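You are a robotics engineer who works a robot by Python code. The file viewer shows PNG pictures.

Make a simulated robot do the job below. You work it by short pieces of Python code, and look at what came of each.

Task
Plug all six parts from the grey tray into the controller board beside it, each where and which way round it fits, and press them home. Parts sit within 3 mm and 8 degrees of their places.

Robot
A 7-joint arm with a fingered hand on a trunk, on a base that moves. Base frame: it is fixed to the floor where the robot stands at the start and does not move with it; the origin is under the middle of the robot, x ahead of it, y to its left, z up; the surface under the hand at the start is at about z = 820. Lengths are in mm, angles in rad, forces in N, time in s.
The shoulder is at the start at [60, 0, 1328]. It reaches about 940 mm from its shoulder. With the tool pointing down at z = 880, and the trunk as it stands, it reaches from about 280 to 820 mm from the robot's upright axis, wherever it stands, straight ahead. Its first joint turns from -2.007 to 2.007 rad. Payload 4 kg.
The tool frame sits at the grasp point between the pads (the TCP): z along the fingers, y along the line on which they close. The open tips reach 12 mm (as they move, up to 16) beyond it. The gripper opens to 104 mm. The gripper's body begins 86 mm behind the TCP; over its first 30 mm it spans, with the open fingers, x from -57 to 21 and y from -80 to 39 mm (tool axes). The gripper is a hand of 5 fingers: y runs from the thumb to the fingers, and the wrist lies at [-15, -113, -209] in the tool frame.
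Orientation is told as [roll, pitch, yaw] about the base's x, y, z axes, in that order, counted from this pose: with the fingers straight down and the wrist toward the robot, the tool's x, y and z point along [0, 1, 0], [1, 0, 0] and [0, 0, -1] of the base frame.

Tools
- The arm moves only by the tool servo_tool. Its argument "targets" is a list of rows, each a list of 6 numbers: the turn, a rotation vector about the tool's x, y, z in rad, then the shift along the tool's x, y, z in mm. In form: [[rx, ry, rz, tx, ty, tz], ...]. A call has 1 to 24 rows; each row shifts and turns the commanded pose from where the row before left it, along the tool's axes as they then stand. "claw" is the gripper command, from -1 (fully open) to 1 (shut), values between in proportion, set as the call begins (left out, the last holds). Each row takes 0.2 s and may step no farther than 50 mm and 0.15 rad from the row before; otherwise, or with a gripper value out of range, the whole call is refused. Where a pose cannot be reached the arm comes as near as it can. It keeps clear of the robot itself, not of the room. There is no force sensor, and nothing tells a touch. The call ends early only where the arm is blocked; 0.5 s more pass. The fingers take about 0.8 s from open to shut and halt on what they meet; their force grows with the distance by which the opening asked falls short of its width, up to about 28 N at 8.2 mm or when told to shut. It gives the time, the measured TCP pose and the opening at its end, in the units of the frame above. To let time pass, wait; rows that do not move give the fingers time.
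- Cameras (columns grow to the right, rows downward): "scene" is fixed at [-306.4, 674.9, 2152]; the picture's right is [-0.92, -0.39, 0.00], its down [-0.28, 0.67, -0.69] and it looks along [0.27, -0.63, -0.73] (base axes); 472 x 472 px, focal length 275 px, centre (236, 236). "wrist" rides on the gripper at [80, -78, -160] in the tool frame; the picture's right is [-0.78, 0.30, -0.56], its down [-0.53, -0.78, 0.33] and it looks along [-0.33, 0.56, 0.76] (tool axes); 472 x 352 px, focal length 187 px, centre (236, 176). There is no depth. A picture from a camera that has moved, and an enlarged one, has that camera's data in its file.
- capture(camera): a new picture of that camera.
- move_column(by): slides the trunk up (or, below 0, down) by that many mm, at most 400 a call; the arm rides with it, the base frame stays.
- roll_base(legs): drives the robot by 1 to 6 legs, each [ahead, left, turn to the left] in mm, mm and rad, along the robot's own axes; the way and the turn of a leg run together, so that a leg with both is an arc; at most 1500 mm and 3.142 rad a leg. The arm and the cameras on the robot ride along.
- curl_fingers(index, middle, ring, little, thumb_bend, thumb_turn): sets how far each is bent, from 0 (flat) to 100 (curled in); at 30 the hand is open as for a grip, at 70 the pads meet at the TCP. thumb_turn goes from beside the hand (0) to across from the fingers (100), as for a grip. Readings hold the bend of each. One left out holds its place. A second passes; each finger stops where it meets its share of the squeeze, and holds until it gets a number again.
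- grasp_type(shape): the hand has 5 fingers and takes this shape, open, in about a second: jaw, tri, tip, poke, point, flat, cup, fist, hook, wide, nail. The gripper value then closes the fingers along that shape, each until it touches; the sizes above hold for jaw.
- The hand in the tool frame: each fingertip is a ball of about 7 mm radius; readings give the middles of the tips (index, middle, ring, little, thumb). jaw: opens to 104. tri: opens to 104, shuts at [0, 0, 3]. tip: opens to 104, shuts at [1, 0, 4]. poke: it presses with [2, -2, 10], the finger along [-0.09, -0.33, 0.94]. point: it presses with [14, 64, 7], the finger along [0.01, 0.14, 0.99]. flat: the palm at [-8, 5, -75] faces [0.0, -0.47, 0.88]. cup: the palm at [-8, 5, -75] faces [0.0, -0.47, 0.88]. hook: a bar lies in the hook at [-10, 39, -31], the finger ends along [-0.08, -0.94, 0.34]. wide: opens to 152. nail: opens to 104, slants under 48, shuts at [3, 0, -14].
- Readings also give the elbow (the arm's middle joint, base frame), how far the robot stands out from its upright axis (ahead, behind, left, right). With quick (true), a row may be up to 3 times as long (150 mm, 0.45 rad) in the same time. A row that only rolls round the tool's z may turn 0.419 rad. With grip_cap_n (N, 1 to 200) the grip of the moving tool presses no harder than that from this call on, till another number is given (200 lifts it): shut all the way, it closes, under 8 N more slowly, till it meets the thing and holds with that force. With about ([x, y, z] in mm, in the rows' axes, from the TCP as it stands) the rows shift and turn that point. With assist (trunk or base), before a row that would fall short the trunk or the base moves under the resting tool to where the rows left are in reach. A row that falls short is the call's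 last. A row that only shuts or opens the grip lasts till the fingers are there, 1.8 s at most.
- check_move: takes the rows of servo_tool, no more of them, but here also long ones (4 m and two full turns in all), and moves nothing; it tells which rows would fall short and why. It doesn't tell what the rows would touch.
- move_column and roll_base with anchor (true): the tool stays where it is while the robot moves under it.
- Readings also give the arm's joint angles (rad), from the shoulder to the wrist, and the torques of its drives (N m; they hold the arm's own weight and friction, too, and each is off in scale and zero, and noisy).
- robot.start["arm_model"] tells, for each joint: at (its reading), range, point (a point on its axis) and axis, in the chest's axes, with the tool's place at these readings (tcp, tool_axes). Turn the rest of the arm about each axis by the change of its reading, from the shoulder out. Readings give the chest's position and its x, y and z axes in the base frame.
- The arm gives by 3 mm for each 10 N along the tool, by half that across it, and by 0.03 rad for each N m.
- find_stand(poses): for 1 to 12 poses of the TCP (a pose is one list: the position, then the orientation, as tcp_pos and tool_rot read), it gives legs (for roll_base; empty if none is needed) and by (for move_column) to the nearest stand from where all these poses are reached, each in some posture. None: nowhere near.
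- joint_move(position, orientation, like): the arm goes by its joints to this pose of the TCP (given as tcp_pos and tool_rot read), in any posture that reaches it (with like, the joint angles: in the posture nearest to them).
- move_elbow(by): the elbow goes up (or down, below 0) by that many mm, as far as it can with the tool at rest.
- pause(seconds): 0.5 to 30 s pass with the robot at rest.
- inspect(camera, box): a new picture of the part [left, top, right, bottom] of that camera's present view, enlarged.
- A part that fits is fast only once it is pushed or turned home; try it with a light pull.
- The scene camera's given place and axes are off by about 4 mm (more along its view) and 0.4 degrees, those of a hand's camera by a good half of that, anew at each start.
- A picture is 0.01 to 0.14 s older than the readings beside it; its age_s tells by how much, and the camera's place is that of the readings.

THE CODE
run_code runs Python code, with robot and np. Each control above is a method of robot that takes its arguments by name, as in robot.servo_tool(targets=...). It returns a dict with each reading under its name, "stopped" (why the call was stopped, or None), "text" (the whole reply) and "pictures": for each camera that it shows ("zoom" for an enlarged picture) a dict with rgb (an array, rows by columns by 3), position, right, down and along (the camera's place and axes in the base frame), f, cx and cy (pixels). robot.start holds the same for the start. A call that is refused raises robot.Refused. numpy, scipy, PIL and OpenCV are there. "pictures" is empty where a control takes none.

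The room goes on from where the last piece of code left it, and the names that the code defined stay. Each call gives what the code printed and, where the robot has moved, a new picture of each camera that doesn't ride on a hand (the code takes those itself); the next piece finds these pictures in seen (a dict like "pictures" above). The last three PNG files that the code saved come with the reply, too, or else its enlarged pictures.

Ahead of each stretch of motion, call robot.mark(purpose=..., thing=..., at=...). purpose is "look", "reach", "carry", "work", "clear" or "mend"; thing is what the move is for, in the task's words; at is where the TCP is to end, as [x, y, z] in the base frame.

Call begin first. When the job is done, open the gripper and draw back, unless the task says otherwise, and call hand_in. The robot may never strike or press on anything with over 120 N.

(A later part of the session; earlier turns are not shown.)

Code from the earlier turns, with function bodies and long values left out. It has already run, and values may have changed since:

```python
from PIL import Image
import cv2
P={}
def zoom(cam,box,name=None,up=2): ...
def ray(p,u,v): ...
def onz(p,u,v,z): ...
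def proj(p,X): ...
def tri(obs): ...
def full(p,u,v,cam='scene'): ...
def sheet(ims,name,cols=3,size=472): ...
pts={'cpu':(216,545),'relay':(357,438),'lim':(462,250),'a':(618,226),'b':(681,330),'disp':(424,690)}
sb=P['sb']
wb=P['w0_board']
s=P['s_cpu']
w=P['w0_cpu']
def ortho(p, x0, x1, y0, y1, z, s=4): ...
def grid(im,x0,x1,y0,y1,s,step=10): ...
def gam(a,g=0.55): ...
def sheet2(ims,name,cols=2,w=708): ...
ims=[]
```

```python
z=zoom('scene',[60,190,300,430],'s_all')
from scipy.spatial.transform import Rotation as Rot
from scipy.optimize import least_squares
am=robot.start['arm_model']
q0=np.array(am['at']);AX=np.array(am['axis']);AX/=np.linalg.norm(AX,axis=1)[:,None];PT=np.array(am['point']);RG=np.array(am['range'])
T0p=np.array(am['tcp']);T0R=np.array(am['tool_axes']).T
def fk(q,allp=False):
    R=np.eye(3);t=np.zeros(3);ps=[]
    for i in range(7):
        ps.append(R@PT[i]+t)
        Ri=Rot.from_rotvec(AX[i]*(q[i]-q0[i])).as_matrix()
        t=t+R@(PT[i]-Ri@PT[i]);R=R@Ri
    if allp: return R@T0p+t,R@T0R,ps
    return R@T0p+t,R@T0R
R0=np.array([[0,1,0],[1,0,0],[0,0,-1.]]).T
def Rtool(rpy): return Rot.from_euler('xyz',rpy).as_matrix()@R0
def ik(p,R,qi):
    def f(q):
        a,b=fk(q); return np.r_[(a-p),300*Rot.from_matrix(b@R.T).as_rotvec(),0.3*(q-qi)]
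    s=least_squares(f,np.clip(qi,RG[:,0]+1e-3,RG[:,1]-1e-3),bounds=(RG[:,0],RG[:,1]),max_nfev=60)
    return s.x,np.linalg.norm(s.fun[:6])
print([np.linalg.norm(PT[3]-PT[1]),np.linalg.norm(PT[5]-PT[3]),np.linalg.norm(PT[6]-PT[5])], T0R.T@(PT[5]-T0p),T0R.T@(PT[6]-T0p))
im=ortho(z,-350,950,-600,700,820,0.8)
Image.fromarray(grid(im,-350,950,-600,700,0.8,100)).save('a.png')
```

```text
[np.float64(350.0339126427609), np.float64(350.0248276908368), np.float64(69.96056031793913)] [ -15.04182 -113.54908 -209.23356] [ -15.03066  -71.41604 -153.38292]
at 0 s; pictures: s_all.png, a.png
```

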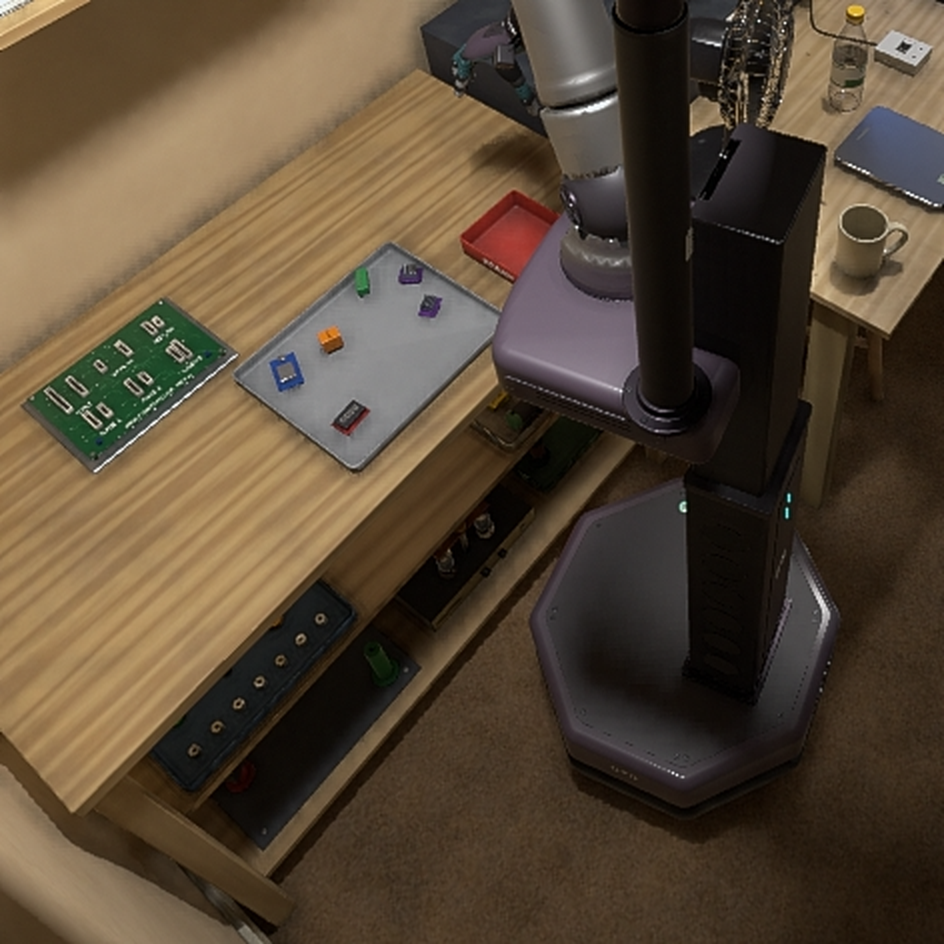

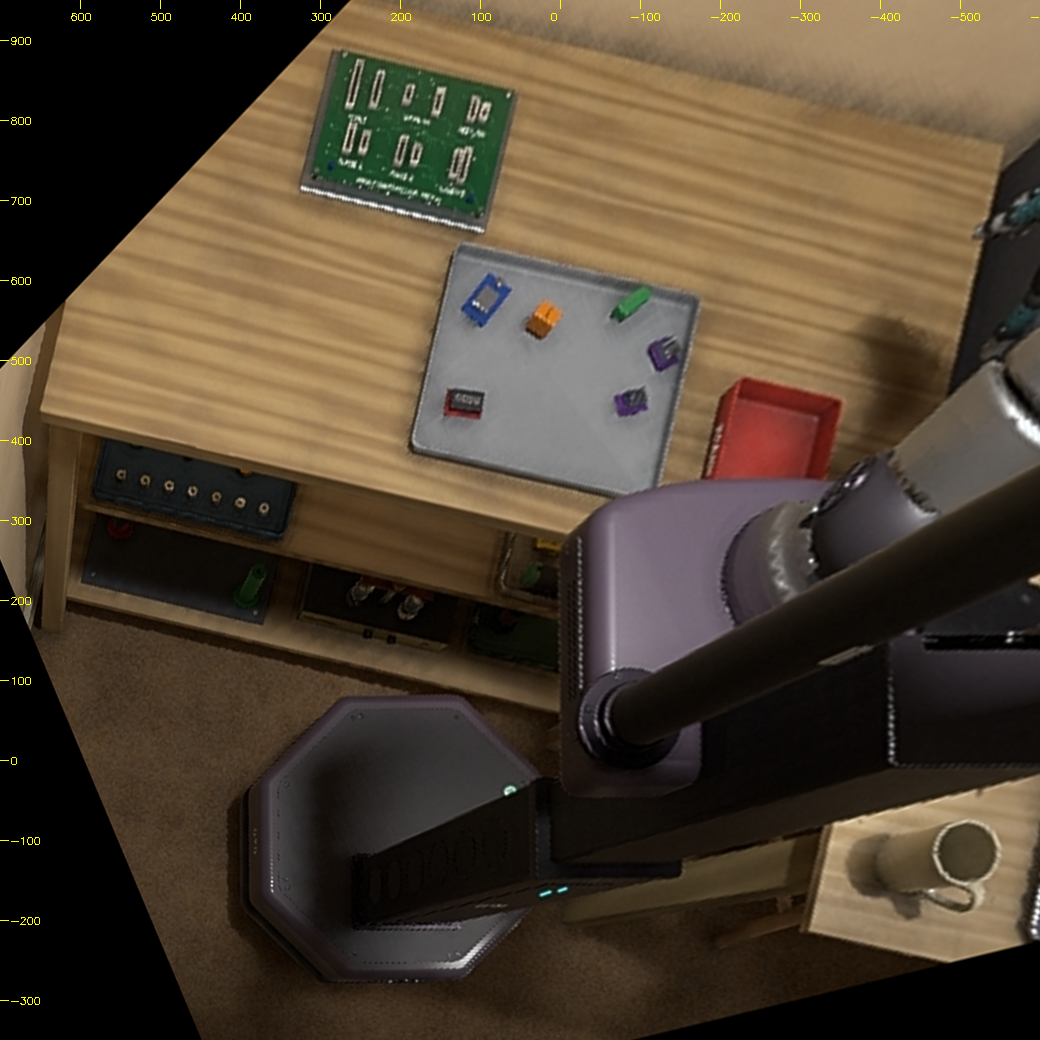

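```python
th=np.radians(-13.6);U=np.array([np.cos(th),np.sin(th),0]);V=np.array([-np.sin(th),np.cos(th),0])
rng=np.random.default_rng(0)
def best(p,yaw,base,head,cz,n=6):
    Rb=Rot.from_euler('z',head).as_matrix()
    pc=Rb.T@(np.array(p,float)-np.array([base[0],base[1],cz]));R=Rb.T@Rtool([0,0,np.radians(yaw)])
    out=None
    for i in range(n):
        qi=np.array([0,0.9,0,1.2,0,0,0])+(rng.normal(size=7)*[.5,.2,.8,.2,1.5,.7,1.5] if i else 0)
        q,e=ik(pc,R,qi)
        m=np.min(np.minimum(q-RG[:,0],RG[:,1]-q))
        if out is None or (e<1,m if e<1 else -e)>(out[1]<1,out[2] if out[1]<1 else -out[1]): out=(q,e,m)
    return out
cases={'cpu_pl':([821,252,855],-103.6),'cpu_pk':([568,99,840],51),'lim_pl':([727,135,860],-103.6),'lim_pk':([560,-80,845],37),'rel_pl':([792,112,865],-103.6),'rel_pl2':([792,112,865],-13.6),'ax_pl':([745,200,860],76.4),'disp_pl':([808,180,860],-103.6),'disp_pk':([437,126,840],83.5),'a_pk':([500,-121,845],-61),'b_pk':([439,-80,845],15),'b_pk2':([439,-80,845],-75)}
import time;t=time.time()
for s,cz in [(0,1130),(250,1130)]:
    print('stand',s,cz)
    for k,(p,y) in cases.items():
        q,e,m=best(p,y,s*V,th,cz,4); print(' ',k,q.round(2),round(e,1),round(m,2))
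print(time.time()-t)
```

```text
stand 0 1130
  cpu_pl [-0.68  1.63  0.58  0.03 -1.09  1.63  2.23] 130.4 0.0
  cpu_pk [ 0.29  1.09  0.77  1.71 -0.55  0.18 -0.58] 0.0 0.94
  lim_pl [-0.61  1.64 -0.2   0.03 -0.34  1.78  2.13] 26.1 0.0
  lim_pk [ 0.28  0.89  0.24  1.74  1.12  0.4  -2.07] 0.0 0.92
  rel_pl [-0.55  1.62 -0.08  0.03 -0.48  1.68  2.09] 67.7 0.0
  rel_pl2 [-0.19  1.33  0.7   0.84 -1.38  0.76  1.12] 0.0 0.81
  ax_pl [-0.29  1.48  0.49  0.4   0.15  1.07 -1.34] 0.0 0.37
  disp_pl [-0.62  1.62  0.01  0.03 -0.54  1.65  2.16] 97.9 0.0
  disp_pk [ 0.53  1.26  1.07  1.96 -0.87  0.45 -0.83] 0.0 0.7
  a_pk [-0.76  0.93 -0.68  1.99 -0.65  0.12  1.85] 0.0 0.67
  b_pk [ 0.23  0.71  0.1   2.23 -0.81 -0.45  0.17] 0.0 0.42
  b_pk2 [-1.07  1.   -0.84  2.1   0.11  0.26  1.49] 0.0 0.55
stand 250 1130
  cpu_pl [-0.42  1.65  0.55  0.03 -1.14  1.69  1.99] 25.9 0.0
  cpu_pk [-0.08  0.97 -0.49  1.7  -1.73 -1.04  0.72] 0.0 0.95
  lim_pl [-0.56  1.3  -0.68  0.93  0.04  1.19  1.83] 0.0 0.82
  lim_pk [ 0.82  1.06  0.37  1.39  0.49  0.75 -1.88] 0.0 1.12
  rel_pl [-0.17  1.5   0.35  0.33 -0.98  1.55  1.94] 0.0 0.3
  rel_pl2 [ 0.27  1.15  0.59  1.22 -1.28  0.43  0.91] 0.0 1.18
  ax_pl [ 0.29  1.35  0.77  0.86 -0.12  1.06 -1.57] 0.0 0.82
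  disp_pl [-0.33  1.64 -0.29  0.03 -0.32  1.66  1.89] 7.7 0.0
  disp_pk [ 1.06  1.09  0.88  1.93 -0.31  0.74 -1.82] 0.0 0.72
  a_pk [ 0.17  0.86 -0.34  1.87  0.28 -0.14  0.21] 0.0 0.78
  b_pk [ 0.77  0.83 -0.01  1.85 -1.91 -0.66  0.78] 0.0 0.8
  b_pk2 [-0.14  0.87 -0.62  2.08  0.19 -0.15  0.7 ] 0.0 0.57
13.084680557250977
at 0 s; pictures: none, as the robot has not moved
```

```python
z=zoom('scene',[90,320,250,480],'s_floor')
sa=P['s_all']
for n,(u,v,h) in {'legfoot':(280,925,0),'legfoot2':(292,905,0),'topcorner':(76,808,820),'topedge':(490,398,820),'backcorner':(417,68,820)}.items():
    X=onz(sa,u/2,v/2,h);print(n,X.round(0),round(X@U),round(X@V))
# part sizes from the two views (sheet coordinates -> picture pixels)
def S(k,x,y):
    i=list(pts).index(k); return (P['s_'+k],136+(x-(i%3)*500)*0.4,136+(y-(i//3)*500)*0.4)
def W(k,x,y):
    i=['cpu','relay','lim','a','b'].index(k); return (P['w1_'+k],(x-(i%2)*708)/1.5,(y-(i//2)*528)/1.5)
for n,k,a,b in [('cpu pcb','cpu',(68,133),(593,141)),('cpu pcb','cpu',(317,31),(683,364)),('cpu pcb','cpu',(426,328),(96,348)),('cpu pcb','cpu',(174,433),(0,102)),
 ('shield top','cpu',(293,125),(447,256)),('shield top','cpu',(335,262),(160,246)),('shield top','cpu',(139,183),(393,123)),('shield top','cpu',(188,328),(102,106)),('shield foot','cpu',(352,298),(176,296)),
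 ('relay top','relay',(803,123),(1246,293)),('relay top','relay',(846,217),(952,310)),('relay top','relay',(661,306),(820,31)),('relay top','relay',(613,209),(1112,19)),('relay foot','relay',(889,312),(987,477)),('hdr foot','relay',(884,340),(1000,501)),
 ('lim screw','lim',(1222,127),(512,745)),('lim screw','lim',(1234,279),(177,713)),('lim top','lim',(1313,297),(118,797)),('lim foot','lim',(1328,356),(108,875)),
 ('a dot','a',(163,793),(988,624)),('a pcb','a',(142,821),(940,592)),('a pcb','a',(379,807),(901,932)),('a pcb','a',(393,669),(1220,966)),('a fin','a',(174,735),(1005,603)),('a fin','a',(322,728),(982,812))]:
    X,e=tri([S(k,*a),W(k,*b)]);print(n,X.round(1),e)
```

```text
Traceback (most recent call last):
  File "code9", line 2, in <module>
    z=zoom('scene',[90,320,250,480],'s_floor')
  File "code2", line 5, in zoom
    r=robot.inspect(camera=cam,box=[int(round(b)) for b in box]); z=r['pictures']['zoom']
Refused: 480 is not a number from 0 to 472
at 0 s; pictures: none, as the robot has not moved
```

```python
z=zoom('scene',[90,310,250,470],'s_floor')
sa=P['s_all']
for n,(u,v,h) in {'legfoot':(280,925,0),'legfoot2':(292,905,0),'topcorner':(76,808,820),'topedge':(490,398,820),'backcorner':(417,68,820)}.items():
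    X=onz(sa,u/2,v/2,h);print(n,X.round(0),round(X@U),round(X@V))
def S(k,x,y):
    i=list(pts).index(k); return (P['s_'+k],136+(x-(i%3)*500)*0.4,136+(y-(i//3)*500)*0.4)
def W(k,x,y):
    i=['cpu','relay','lim','a','b'].index(k); return (P['w1_'+k],(x-(i%2)*708)/1.5,(y-(i//2)*528)/1.5)
for n,k,a,b in [('cpu pcb','cpu',(68,133),(593,141)),('cpu pcb','cpu',(317,31),(683,364)),('cpu pcb','cpu',(426,328),(96,348)),('cpu pcb','cpu',(174,433),(0,102)),
 ('shield top','cpu',(293,125),(447,256)),('shield top','cpu',(335,262),(160,246)),('shield top','cpu',(139,183),(393,123)),('shield top','cpu',(188,328),(102,106)),('shield foot','cpu',(352,298),(176,296)),
 ('relay top','relay',(803,123),(1246,293)),('relay top','relay',(846,217),(952,310)),('relay top','relay',(661,306),(820,31)),('relay top','relay',(613,209),(1112,19)),('relay foot','relay',(889,312),(987,477)),('hdr foot','relay',(884,340),(1000,501)),
 ('lim screw','lim',(1222,127),(512,745)),('lim screw','lim',(1234,279),(177,713)),('lim top','lim',(1313,297),(118,797)),('lim foot','lim',(1328,356),(108,875)),
 ('a dot','a',(163,793),(988,624)),('a pcb','a',(142,821),(940,592)),('a pcb','a',(379,807),(901,932)),('a pcb','a',(393,669),(1220,966)),('a fin','a',(174,735),(1005,603)),('a fin','a',(322,728),(982,812))]:
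    X,e=tri([S(k,*a),W(k,*b)]);print(n,X.round(1),e)
```

```text
legfoot [454. 629.   0.] 294 718
legfoot2 [453. 598.   0.] 300 688
topcorner [437. 645. 820.] 273 730
topedge [282.  17. 820.] 270 83
backcorner [ 771. -556.  820.] 880 -359
cpu pcb [601.5  94.8 833.1] [array([-1.2, -0.5]), array([-1.1,  1.6])]
cpu pcb [579.3  66.9 833.3] [array([-1. , -0.3]), array([-0.8,  1.2])]
cpu pcb [534.3 102.3 833.7] [array([-1.5, -0.5]), array([-1.3,  2.2])]
cpu pcb [556.1 130.1 834. ] [array([-1.9, -0.8]), array([-1.9,  2.9])]
shield top [566.8  85.7 843.1] [array([-2.6, -1.2]), array([-2.6,  4. ])]
shield top [546.3 102.4 843.2] [array([-0.9, -0.2]), array([-0.7,  1. ])]
shield top [580.3 102.1 842.7] [array([-1. , -0.3]), array([-0.9,  1.3])]
shield top [559.  119.  842.5] [array([-1. , -0.3]), array([-0.9,  1.3])]
shield foot [546.3 102.6 834.4] [array([-1. , -0.3]), array([-0.8,  1.3])]
relay top [535.4  16.2 857. ] [array([-0.7, -0.1]), array([-0.7,  1.3])]
relay top [519.2  27.9 857.6] [array([0.1, 0.4]), array([ 0.6, -0.9])]
relay top [535.2  50.3 856.8] [array([-0.7, -0. ]), array([-0.6,  1. ])]
relay top [551.7  39.  856.6] [array([-0.6, -0. ]), array([-0.5,  0.8])]
relay foot [518.8  27.5 834.1] [array([-0.2,  0.2]), array([ 0.1, -0.1])]
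hdr foot [520.8  28.6 827.3] [array([-0.1,  0.3]), array([ 0.3, -0.5])]
lim screw [567.3 -87.  849.4] [array([0.9, 1. ]), array([ 1.8, -2.8])]
lim screw [549.  -63.4 849.6] [array([0.4, 0.6]), array([ 1.1, -1.6])]
lim top [536.8 -65.1 849.8] [array([-1. , -0.2]), array([-0.9,  1.9])]
lim foot [537.5 -65.2 834.6] [array([0.3, 0.5]), array([ 0.8, -1.3])]
a dot [ 507.  -104.7  837.7] [array([0.7, 0.6]), array([ 1.3, -2.4])]
a pcb [507.7 -99.6 836.6] [array([0.5, 0.6]), array([ 1. , -1.8])]
a pcb [ 476.3 -115.9  836.2] [array([0.5, 0.5]), array([ 1. , -2.1])]
a pcb [ 488.9 -139.4  836.5] [array([0.2, 0.4]), array([ 0.6, -1.1])]
a fin [ 503.5 -106.9  850.9] [array([0.4, 0.5]), array([ 1. , -1.7])]
a fin [ 484.3 -116.9  850.6] [array([-0.3,  0.2]), array([0.1, 0.2])]
at 0 s; pictures: s_floor.png
```

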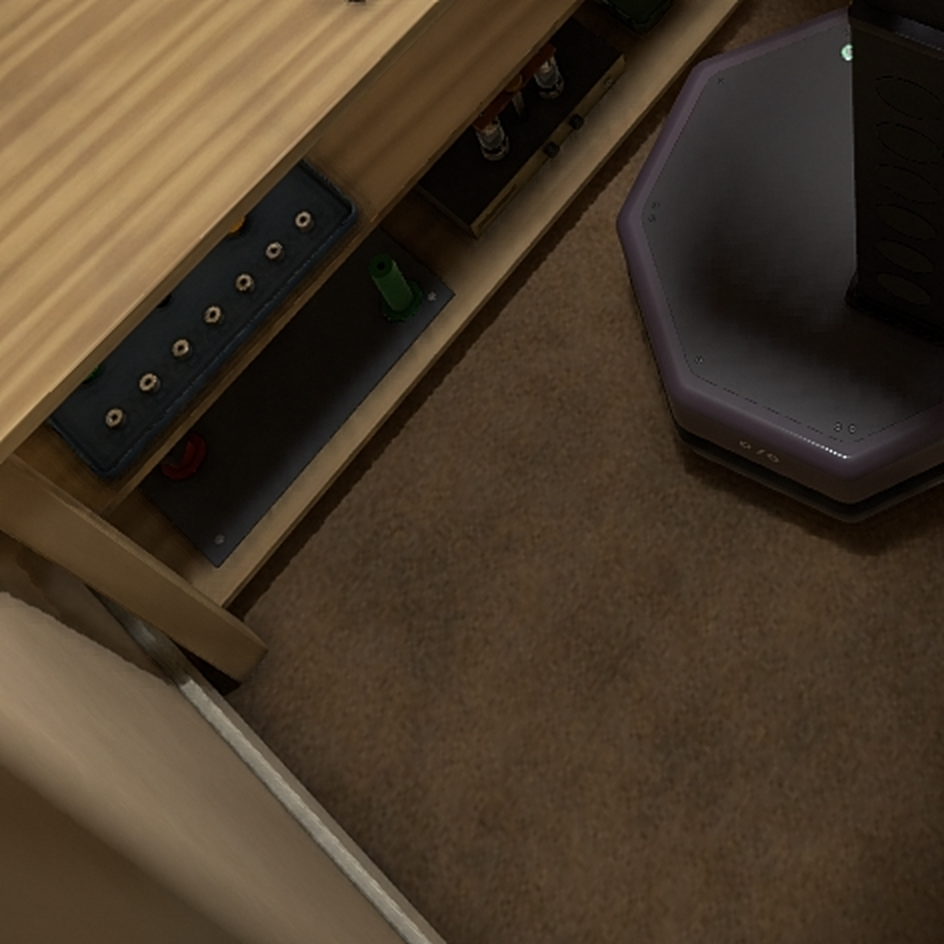

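```python
LOG=[]
def show(r,keys=('clock','stopped','tcp_pos','tool_rot','gripper_width','joint angles')):
    print({k:(np.round(r[k],3).tolist() if isinstance(r.get(k),(list,np.ndarray,float)) else r.get(k)) for k in keys})
d=(372*V+5*U)[:2];t=th
M=np.array([[np.sin(t),-(1-np.cos(t))],[1-np.cos(t),np.sin(t)]])/t
a,l=np.linalg.solve(M,d);print(a,l)
robot.mark(purpose='reach',thing='CPU module',at=[563,102,940])
r=robot.roll_base(legs=[[float(a),float(l),float(t)]]);print(r['text'])
def cap(name,up=2):
    z=robot.capture(camera='wrist')['pictures']['wrist'];P[name]=z
    Image.fromarray(z['rgb']).resize((472*up,352*up),Image.LANCZOS).save(name+'.png');return z
cap('w2')
```

```text
49.12635083506325 369.6583425544509
clock: 2.5
tcp_pos: [402.4, 15.8, 1121.1]
tool_rot: [0.002, 0.001, -0.235]
gripper_width: 103.5
shape: jaw
bend: [30.0, 30.0, 30.0, 30.0, 30.0, 97.0]
fingertips: [[6.3, 58.5, 2.7], [-10.9, 58.5, 4.0], [-27.2, 59.2, -0.5], [-43.3, 57.5, -18.3], [0.6, -58.9, 1.3]]
joint angles: [0.635, 0.532, -0.332, 2.108, -1.639, -0.651, 0.93]
joint torques: [0.63, -10.92, 1.03, -3.17, 0.41, -0.35, 0.07]
elbow: [265.2, 209.6, 1629.8]
trunk travel left (down, up): [-908.0, 82.0]
robot x, y, heading: [95.0, 360.3, -0.236]
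stands out: [459.0, 276.0, 276.0, 337.0]
chest position: [91.7, 357.8, 1327.1]
chest axes: [[0.9723, -0.2337, -0.0007], [0.2337, 0.9723, 0.001], [0.0004, -0.0011, 1.0]]
at 2 s; pictures: scene, w2.png
```

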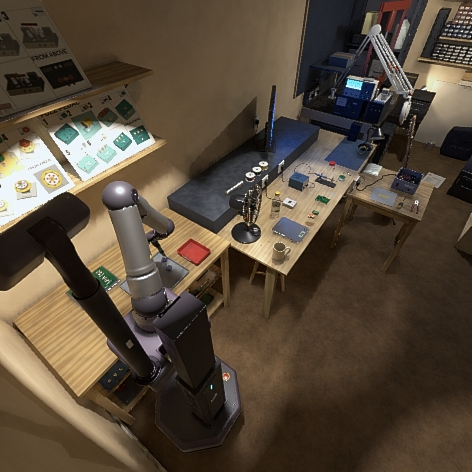

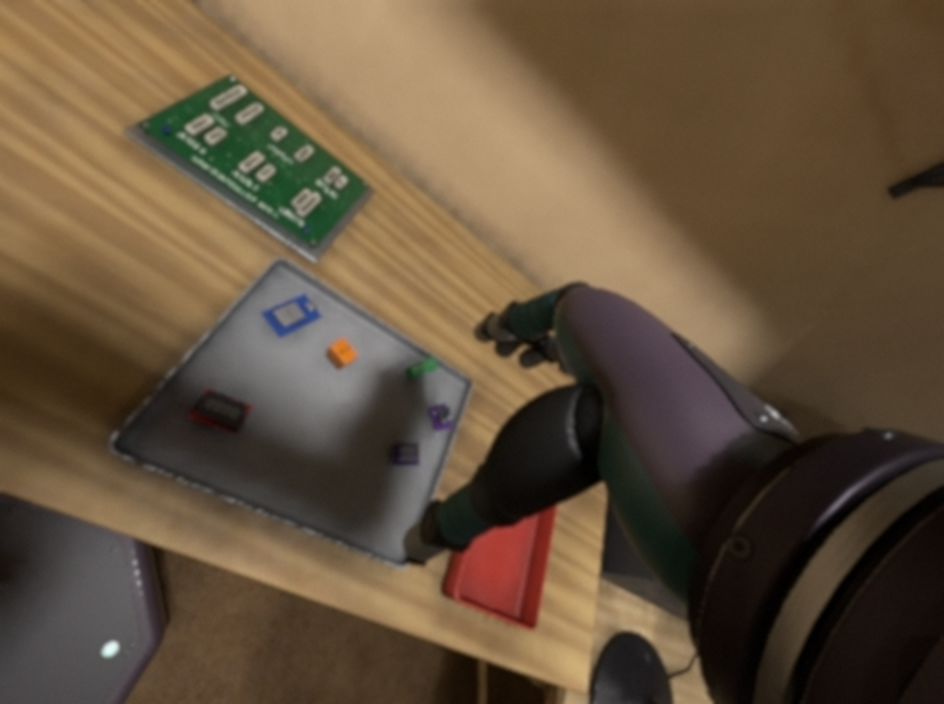

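```python
def zat(X,f=2000,name=None,cam='wrist',ref=None):
    ref=ref or robot.capture(camera=cam)['pictures'][cam]
    u,v=proj(ref,np.array(X,float)); H,Wd=ref['rgb'].shape[:2]
    hw=Wd/2*ref['f']/f; hh=H/2*ref['f']/f
    u=np.clip(u,hw,Wd-hw);v=np.clip(v,hh,H-hh)
    z=zoom(cam,[u-hw,v-hh,u+hw,v+hh])
    if name:P[name]=z
    return z
C0={'cpu':[568,98.5,836],'relay':[535.4,33.3,845],'lim':[556,-77,842],'a':[498,-119.5,840],'b':[437,-79,840],'disp':[437,127,838]}
ims=[gam(zat(X,2600,'w2_'+k,ref=P['w2'])['rgb'],.6) for k,X in C0.items()]
sheet2(ims,'a.png')
SK={'cpu':[821,252,846],'disp':[807,180,846],'relay':[792,112,846],'ax1':[756,263,846],'ax2':[740,199,846],'lim':[726,135,846]}
ims=[zat(X,1500,'w2s_'+k,ref=P['w2'])['rgb'] for k,X in SK.items()]
sheet2(ims,'b.png')
base=np.array([91.7,357.8]);head=-0.236
def ikw(p,yaw,qi,cz=1127):
    Rb=Rot.from_euler('z',head).as_matrix()
    return ik(Rb.T@(np.array(p,float)-np.array([base[0],base[1],cz])),Rb.T@Rtool([0,0,np.radians(yaw)]),qi)
q=np.array([0.85,0.8,0.1,1.6,0.8,0.6,-2.0])
seq=[([563,102,940],51),([563,102,845],51),([821,252,860],-103.6),([437,127,845],-6.5),([807,180,860],-13.6),([498,-119,845],-61),([756,263,860],-103.6),([437,-79,845],15),([740,199,860],76.4),([556,-77,845],37),([726,135,860],-103.6),([535,33,850],-33.6),([792,112,865],-103.6)]
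prev=seq[0]
for p,y in seq:
    for s in np.linspace(0,1,6)[1:]:
        q,e=ikw(np.array(prev[0])*(1-s)+np.array(p)*s,prev[1]*(1-s)+y*s,q)
    print(p,y,q.round(2),round(e,1));prev=(p,y)
```

```text
[563, 102, 940] 51 [ 0.68  0.75  0.21  1.58  0.62  0.98 -2.04] 0.0
[563, 102, 845] 51 [ 0.69  0.95  0.23  1.56  0.64  0.82 -2.16] 0.0
[821, 252, 860] -103.6 [-0.15  1.51  0.69  0.39  1.84 -1.61 -1.12] 0.0
[437, 127, 845] -6.5 [ 1.41  0.92  0.8   2.29  0.22 -0.24 -1.3 ] 0.0
[807, 180, 860] -13.6 [ 0.45  1.2   0.75  1.25  1.72 -0.48 -2.28] 0.0
[498, -119, 845] -61 [ 1.06  0.97  0.51  1.66  1.25 -0.39 -1.43] 0.0
[756, 263, 860] -103.6 [ 0.02  1.31  0.73  0.95  1.83 -1.55 -0.82] 0.0
[437, -79, 845] 15 [ 1.3   1.03  0.5   1.52  0.37  0.66 -1.83] 0.0
[740, 199, 860] 76.4 [ 0.41  1.3   0.57  0.85  0.09  1.18 -1.81] 0.0
[556, -77, 845] 37 [ 1.    1.21  0.48  1.07  0.23  0.99 -1.82] 0.0
[726, 135, 860] -103.6 [ 0.16  1.18  0.47  1.08  1.99 -1.3  -0.96] 0.0
[535, 33, 850] -33.6 [ 0.97  0.87  0.56  1.96  0.7  -0.31 -1.11] 0.0
[792, 112, 865] -103.6 [ 0.13  1.41  0.67  0.61  1.82 -1.46 -1.18] 0.0
at 2 s; pictures: a.png, b.png
```

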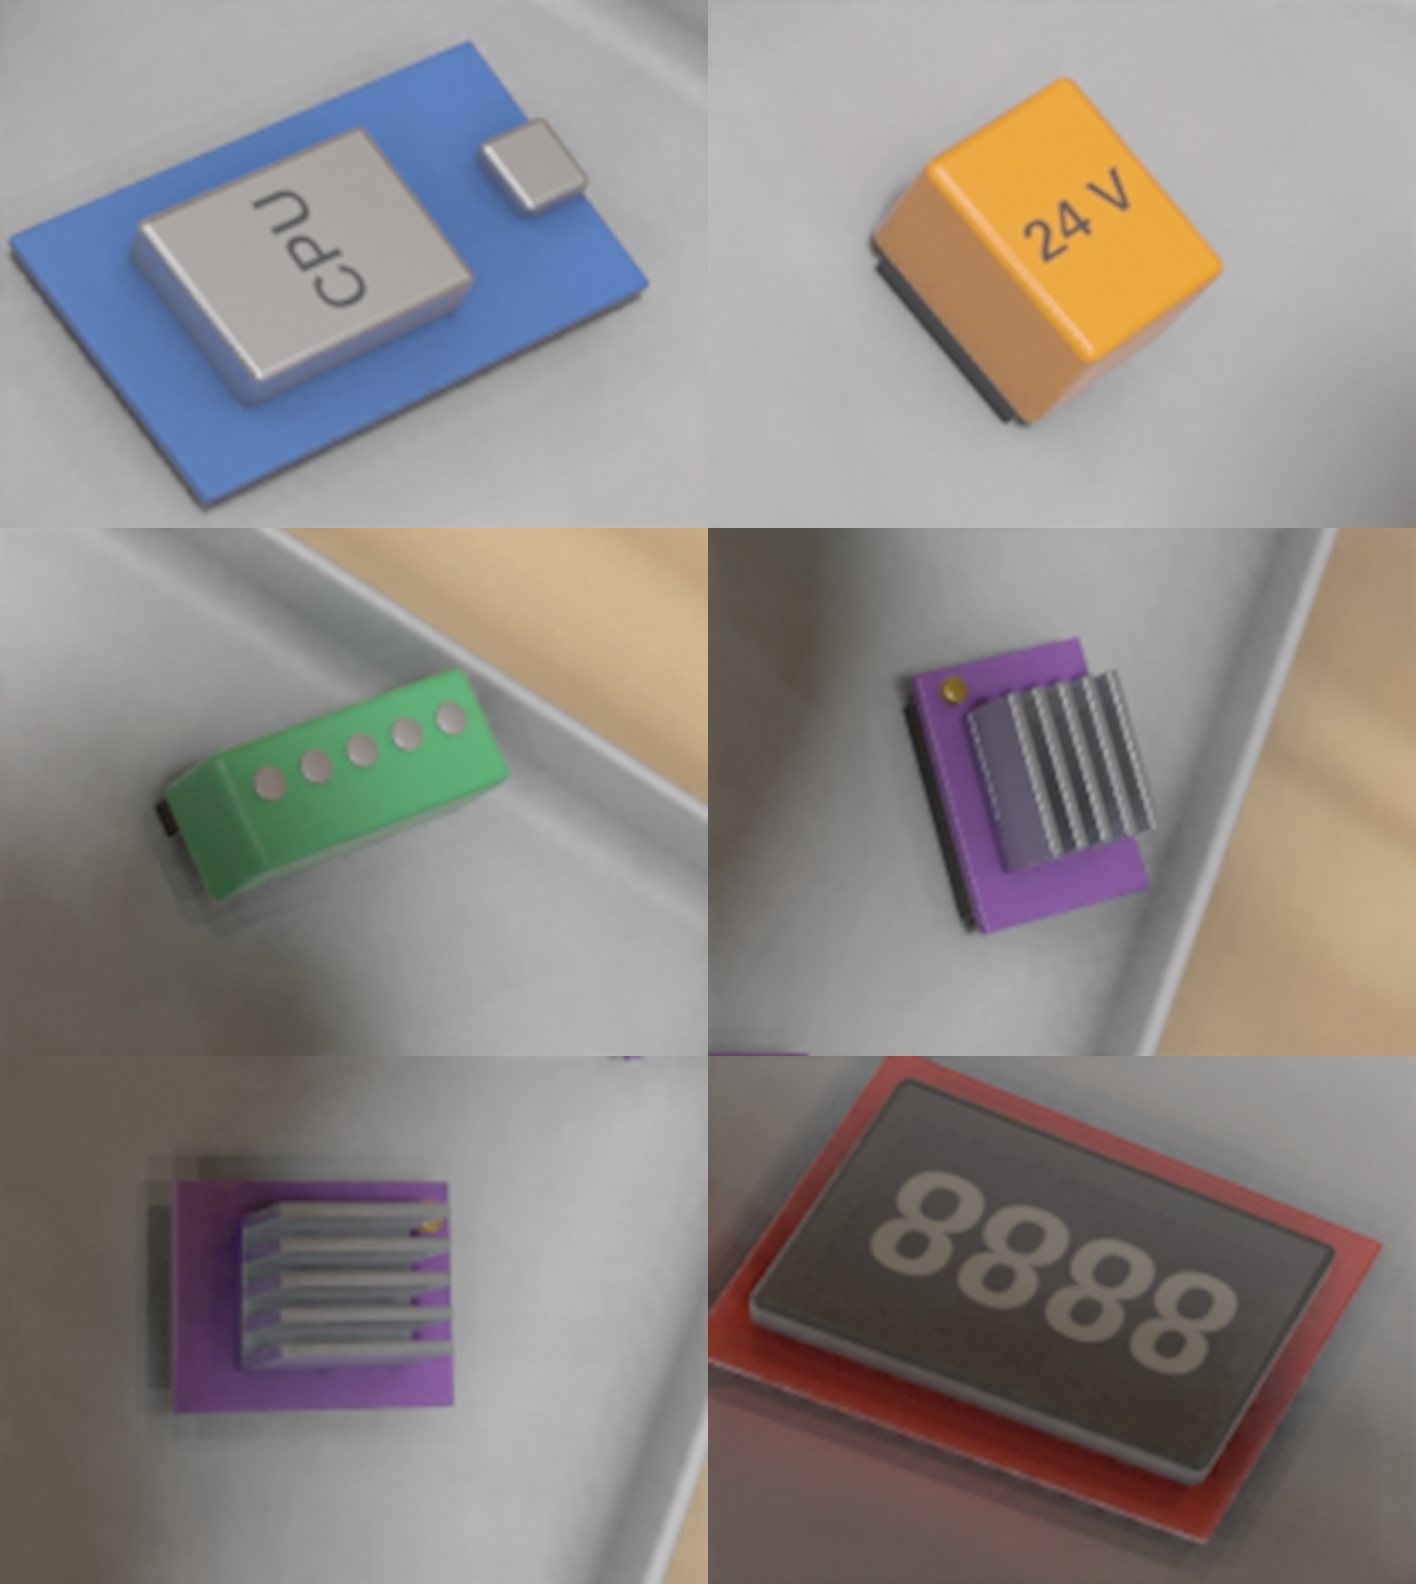

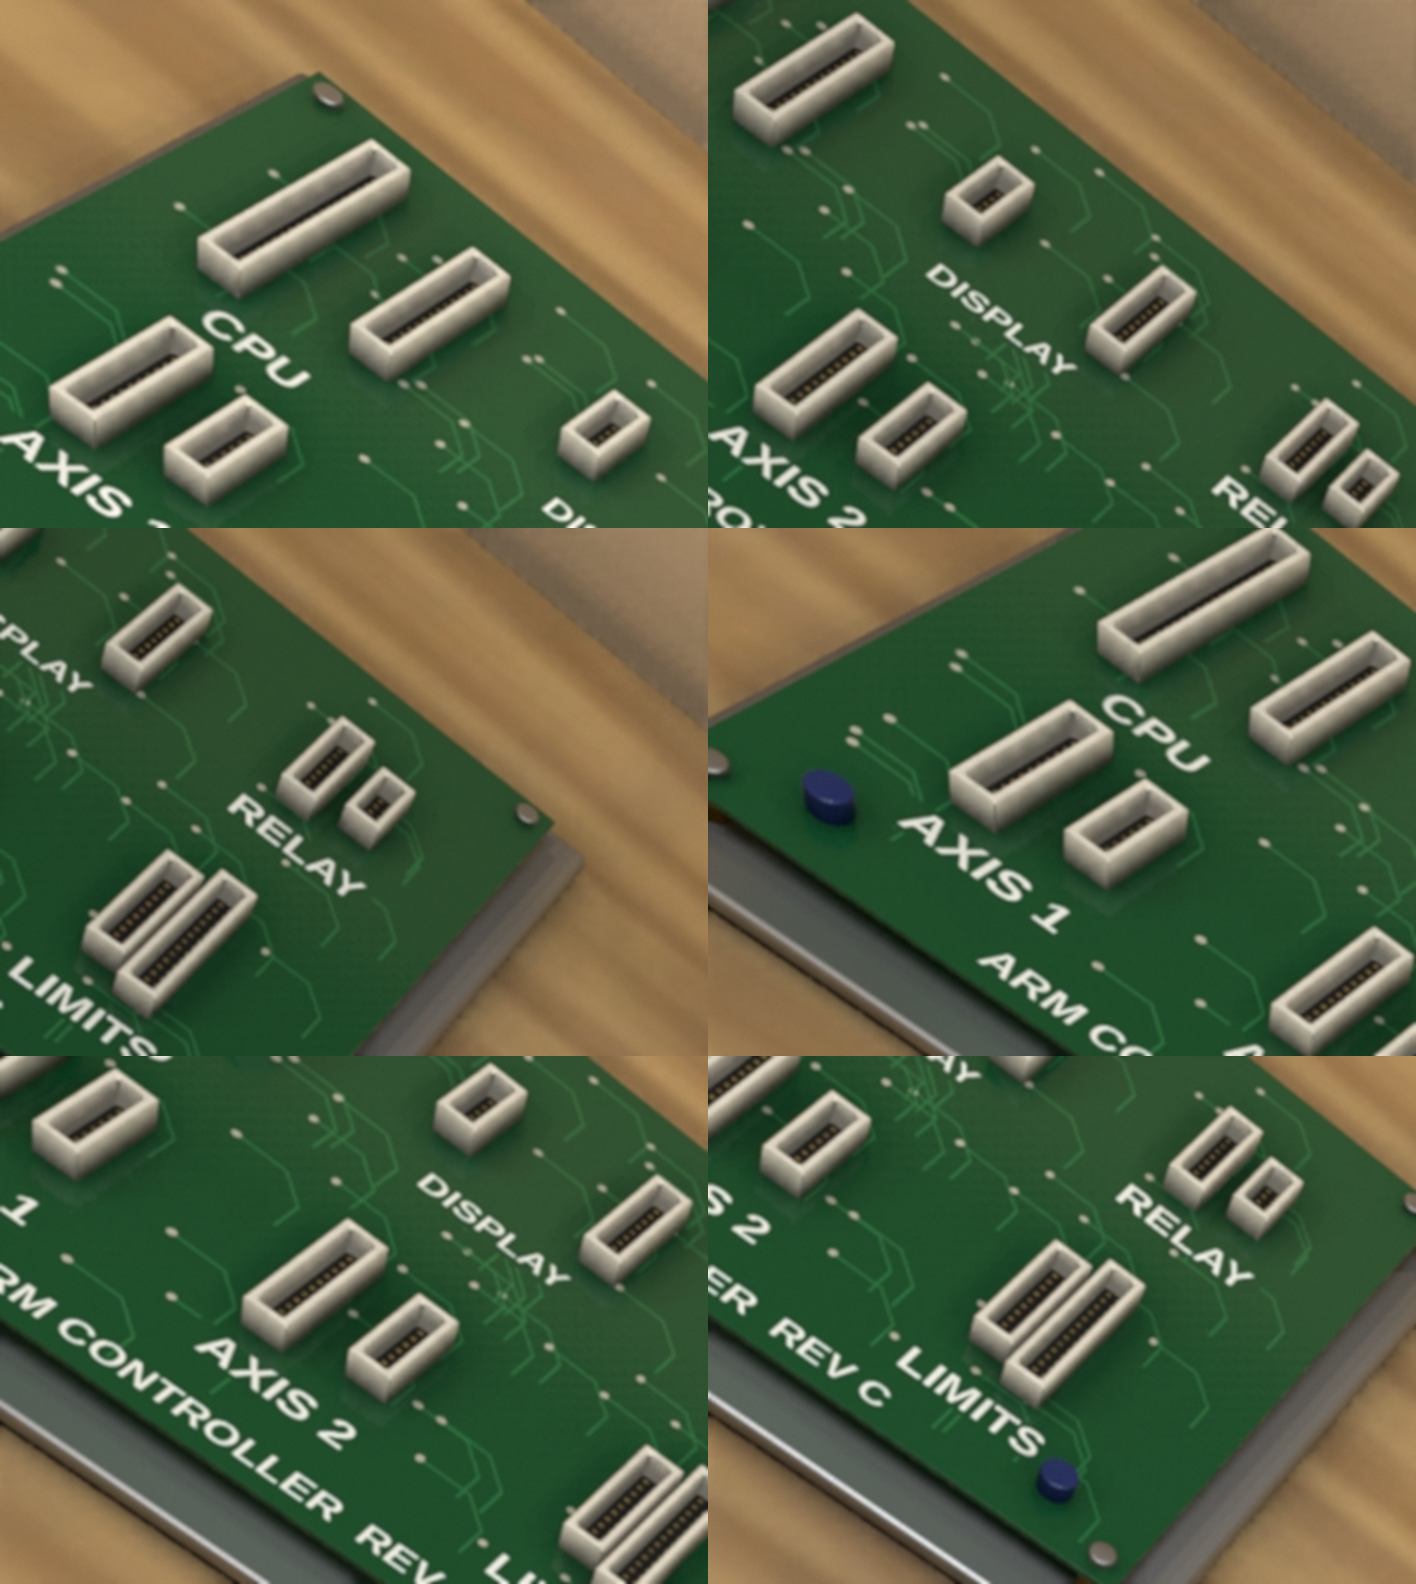

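```python
robot.mark(purpose='reach',thing='CPU module',at=[562,104,930])
r=robot.grasp_type(shape='tri');print(r['fingertips'],r['bend'],r['gripper_width'])
r=robot.joint_move(position=[561,104,1130],orientation=[0,0,float(np.radians(52))],like=[0.68,0.75,0.21,1.58,0.62,0.98,-2.04]);show(r)
cap('w3')
ims=[gam(zat(X,2400,'w3_'+k,ref=P['w3'])['rgb'],.6) for k,X in C0.items()]
sheet2(ims,'a.png')
```

```text
[[9.4, 58.1, 3.1], [-9.2, 59.6, 3.5], [-25.0, -6.5, -49.5], [-36.8, -9.0, -56.5], [0.6, -58.9, 1.3]] [31.0, 30.0, 92.0, 92.0, 30.0, 97.0] 102.0
{'clock': 8.1, 'stopped': None, 'tcp_pos': [560.9, 103.8, 1129.7], 'tool_rot': [0.004, 0.001, 0.907], 'gripper_width': 102.0, 'joint angles': [0.695, 0.764, 0.227, 1.592, 0.606, 0.963, -2.059]}
at 8 s; pictures: scene, w3.png, a.png
```

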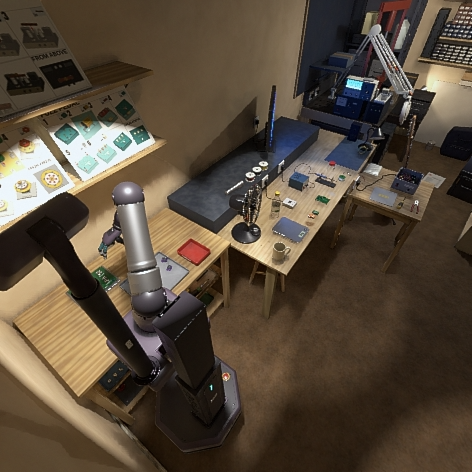

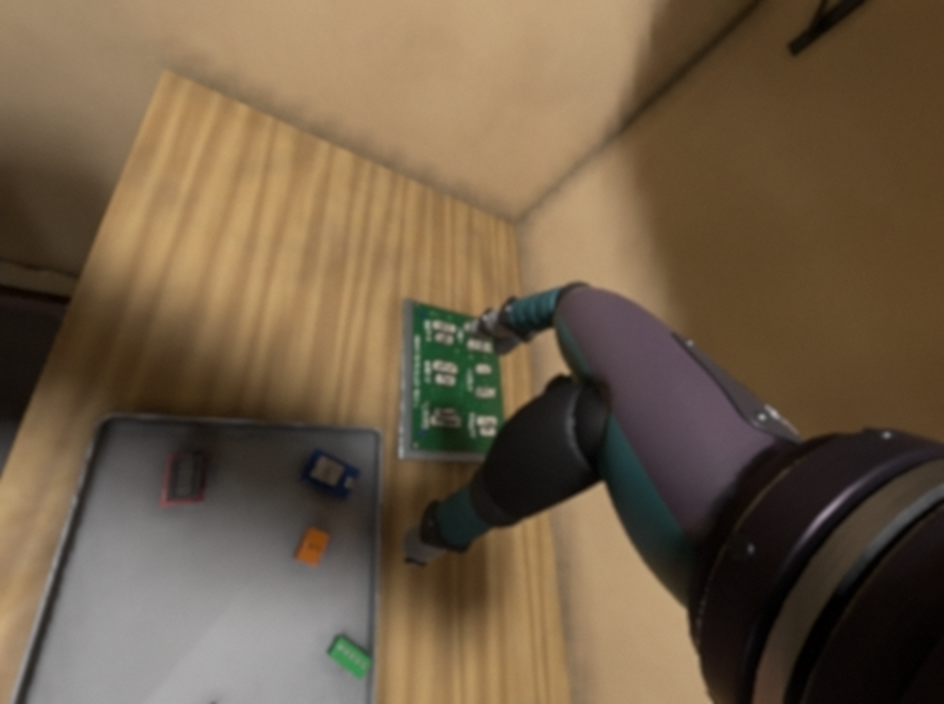

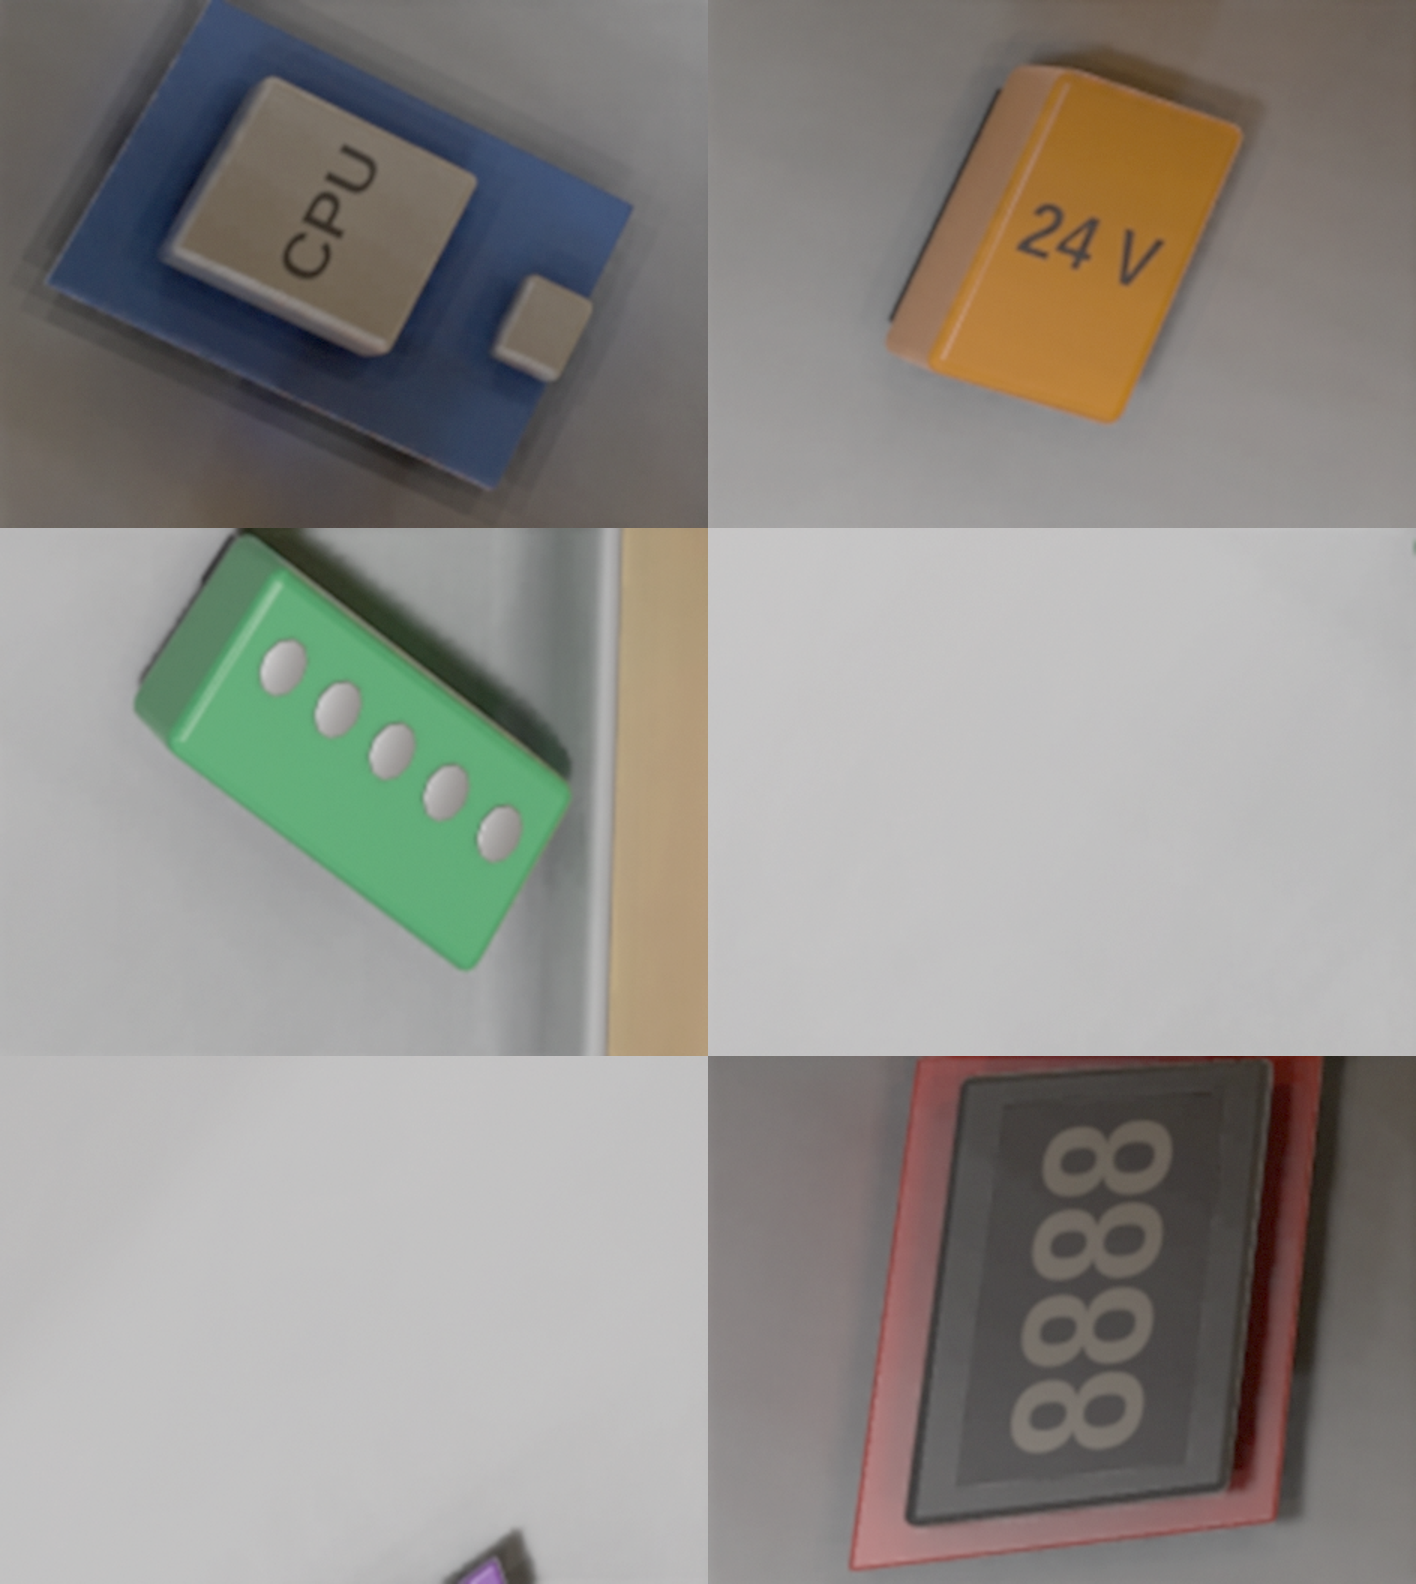

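```python
for k in ['ax1','ax2','lim','disp','relay']: zat(SK[k],1500,'w3s_'+k,ref=P['w3'])
RD={'w3':r}
r=robot.move_column(by=-200);show(r);RD['w4']=r
cap('w4')
ims=[gam(zat(C0[k],1300,'w4_'+k,ref=P['w4'])['rgb'],.6) for k in ['cpu','relay','disp']]
ims+=[zat(SK[k],1300,'w4s_'+k,ref=P['w4'])['rgb'] for k in ['ax1','ax2','lim']]
sheet2(ims,'a.png')
```

```text
{'clock': 11.0, 'stopped': None, 'tcp_pos': [560.9, 102.8, 929.9], 'tool_rot': [0.004, 0.001, 0.907], 'gripper_width': 102.0, 'joint angles': [0.693, 0.763, 0.223, 1.592, 0.607, 0.965, -2.061]}
at 11 s; pictures: scene, w4.png, a.png
```

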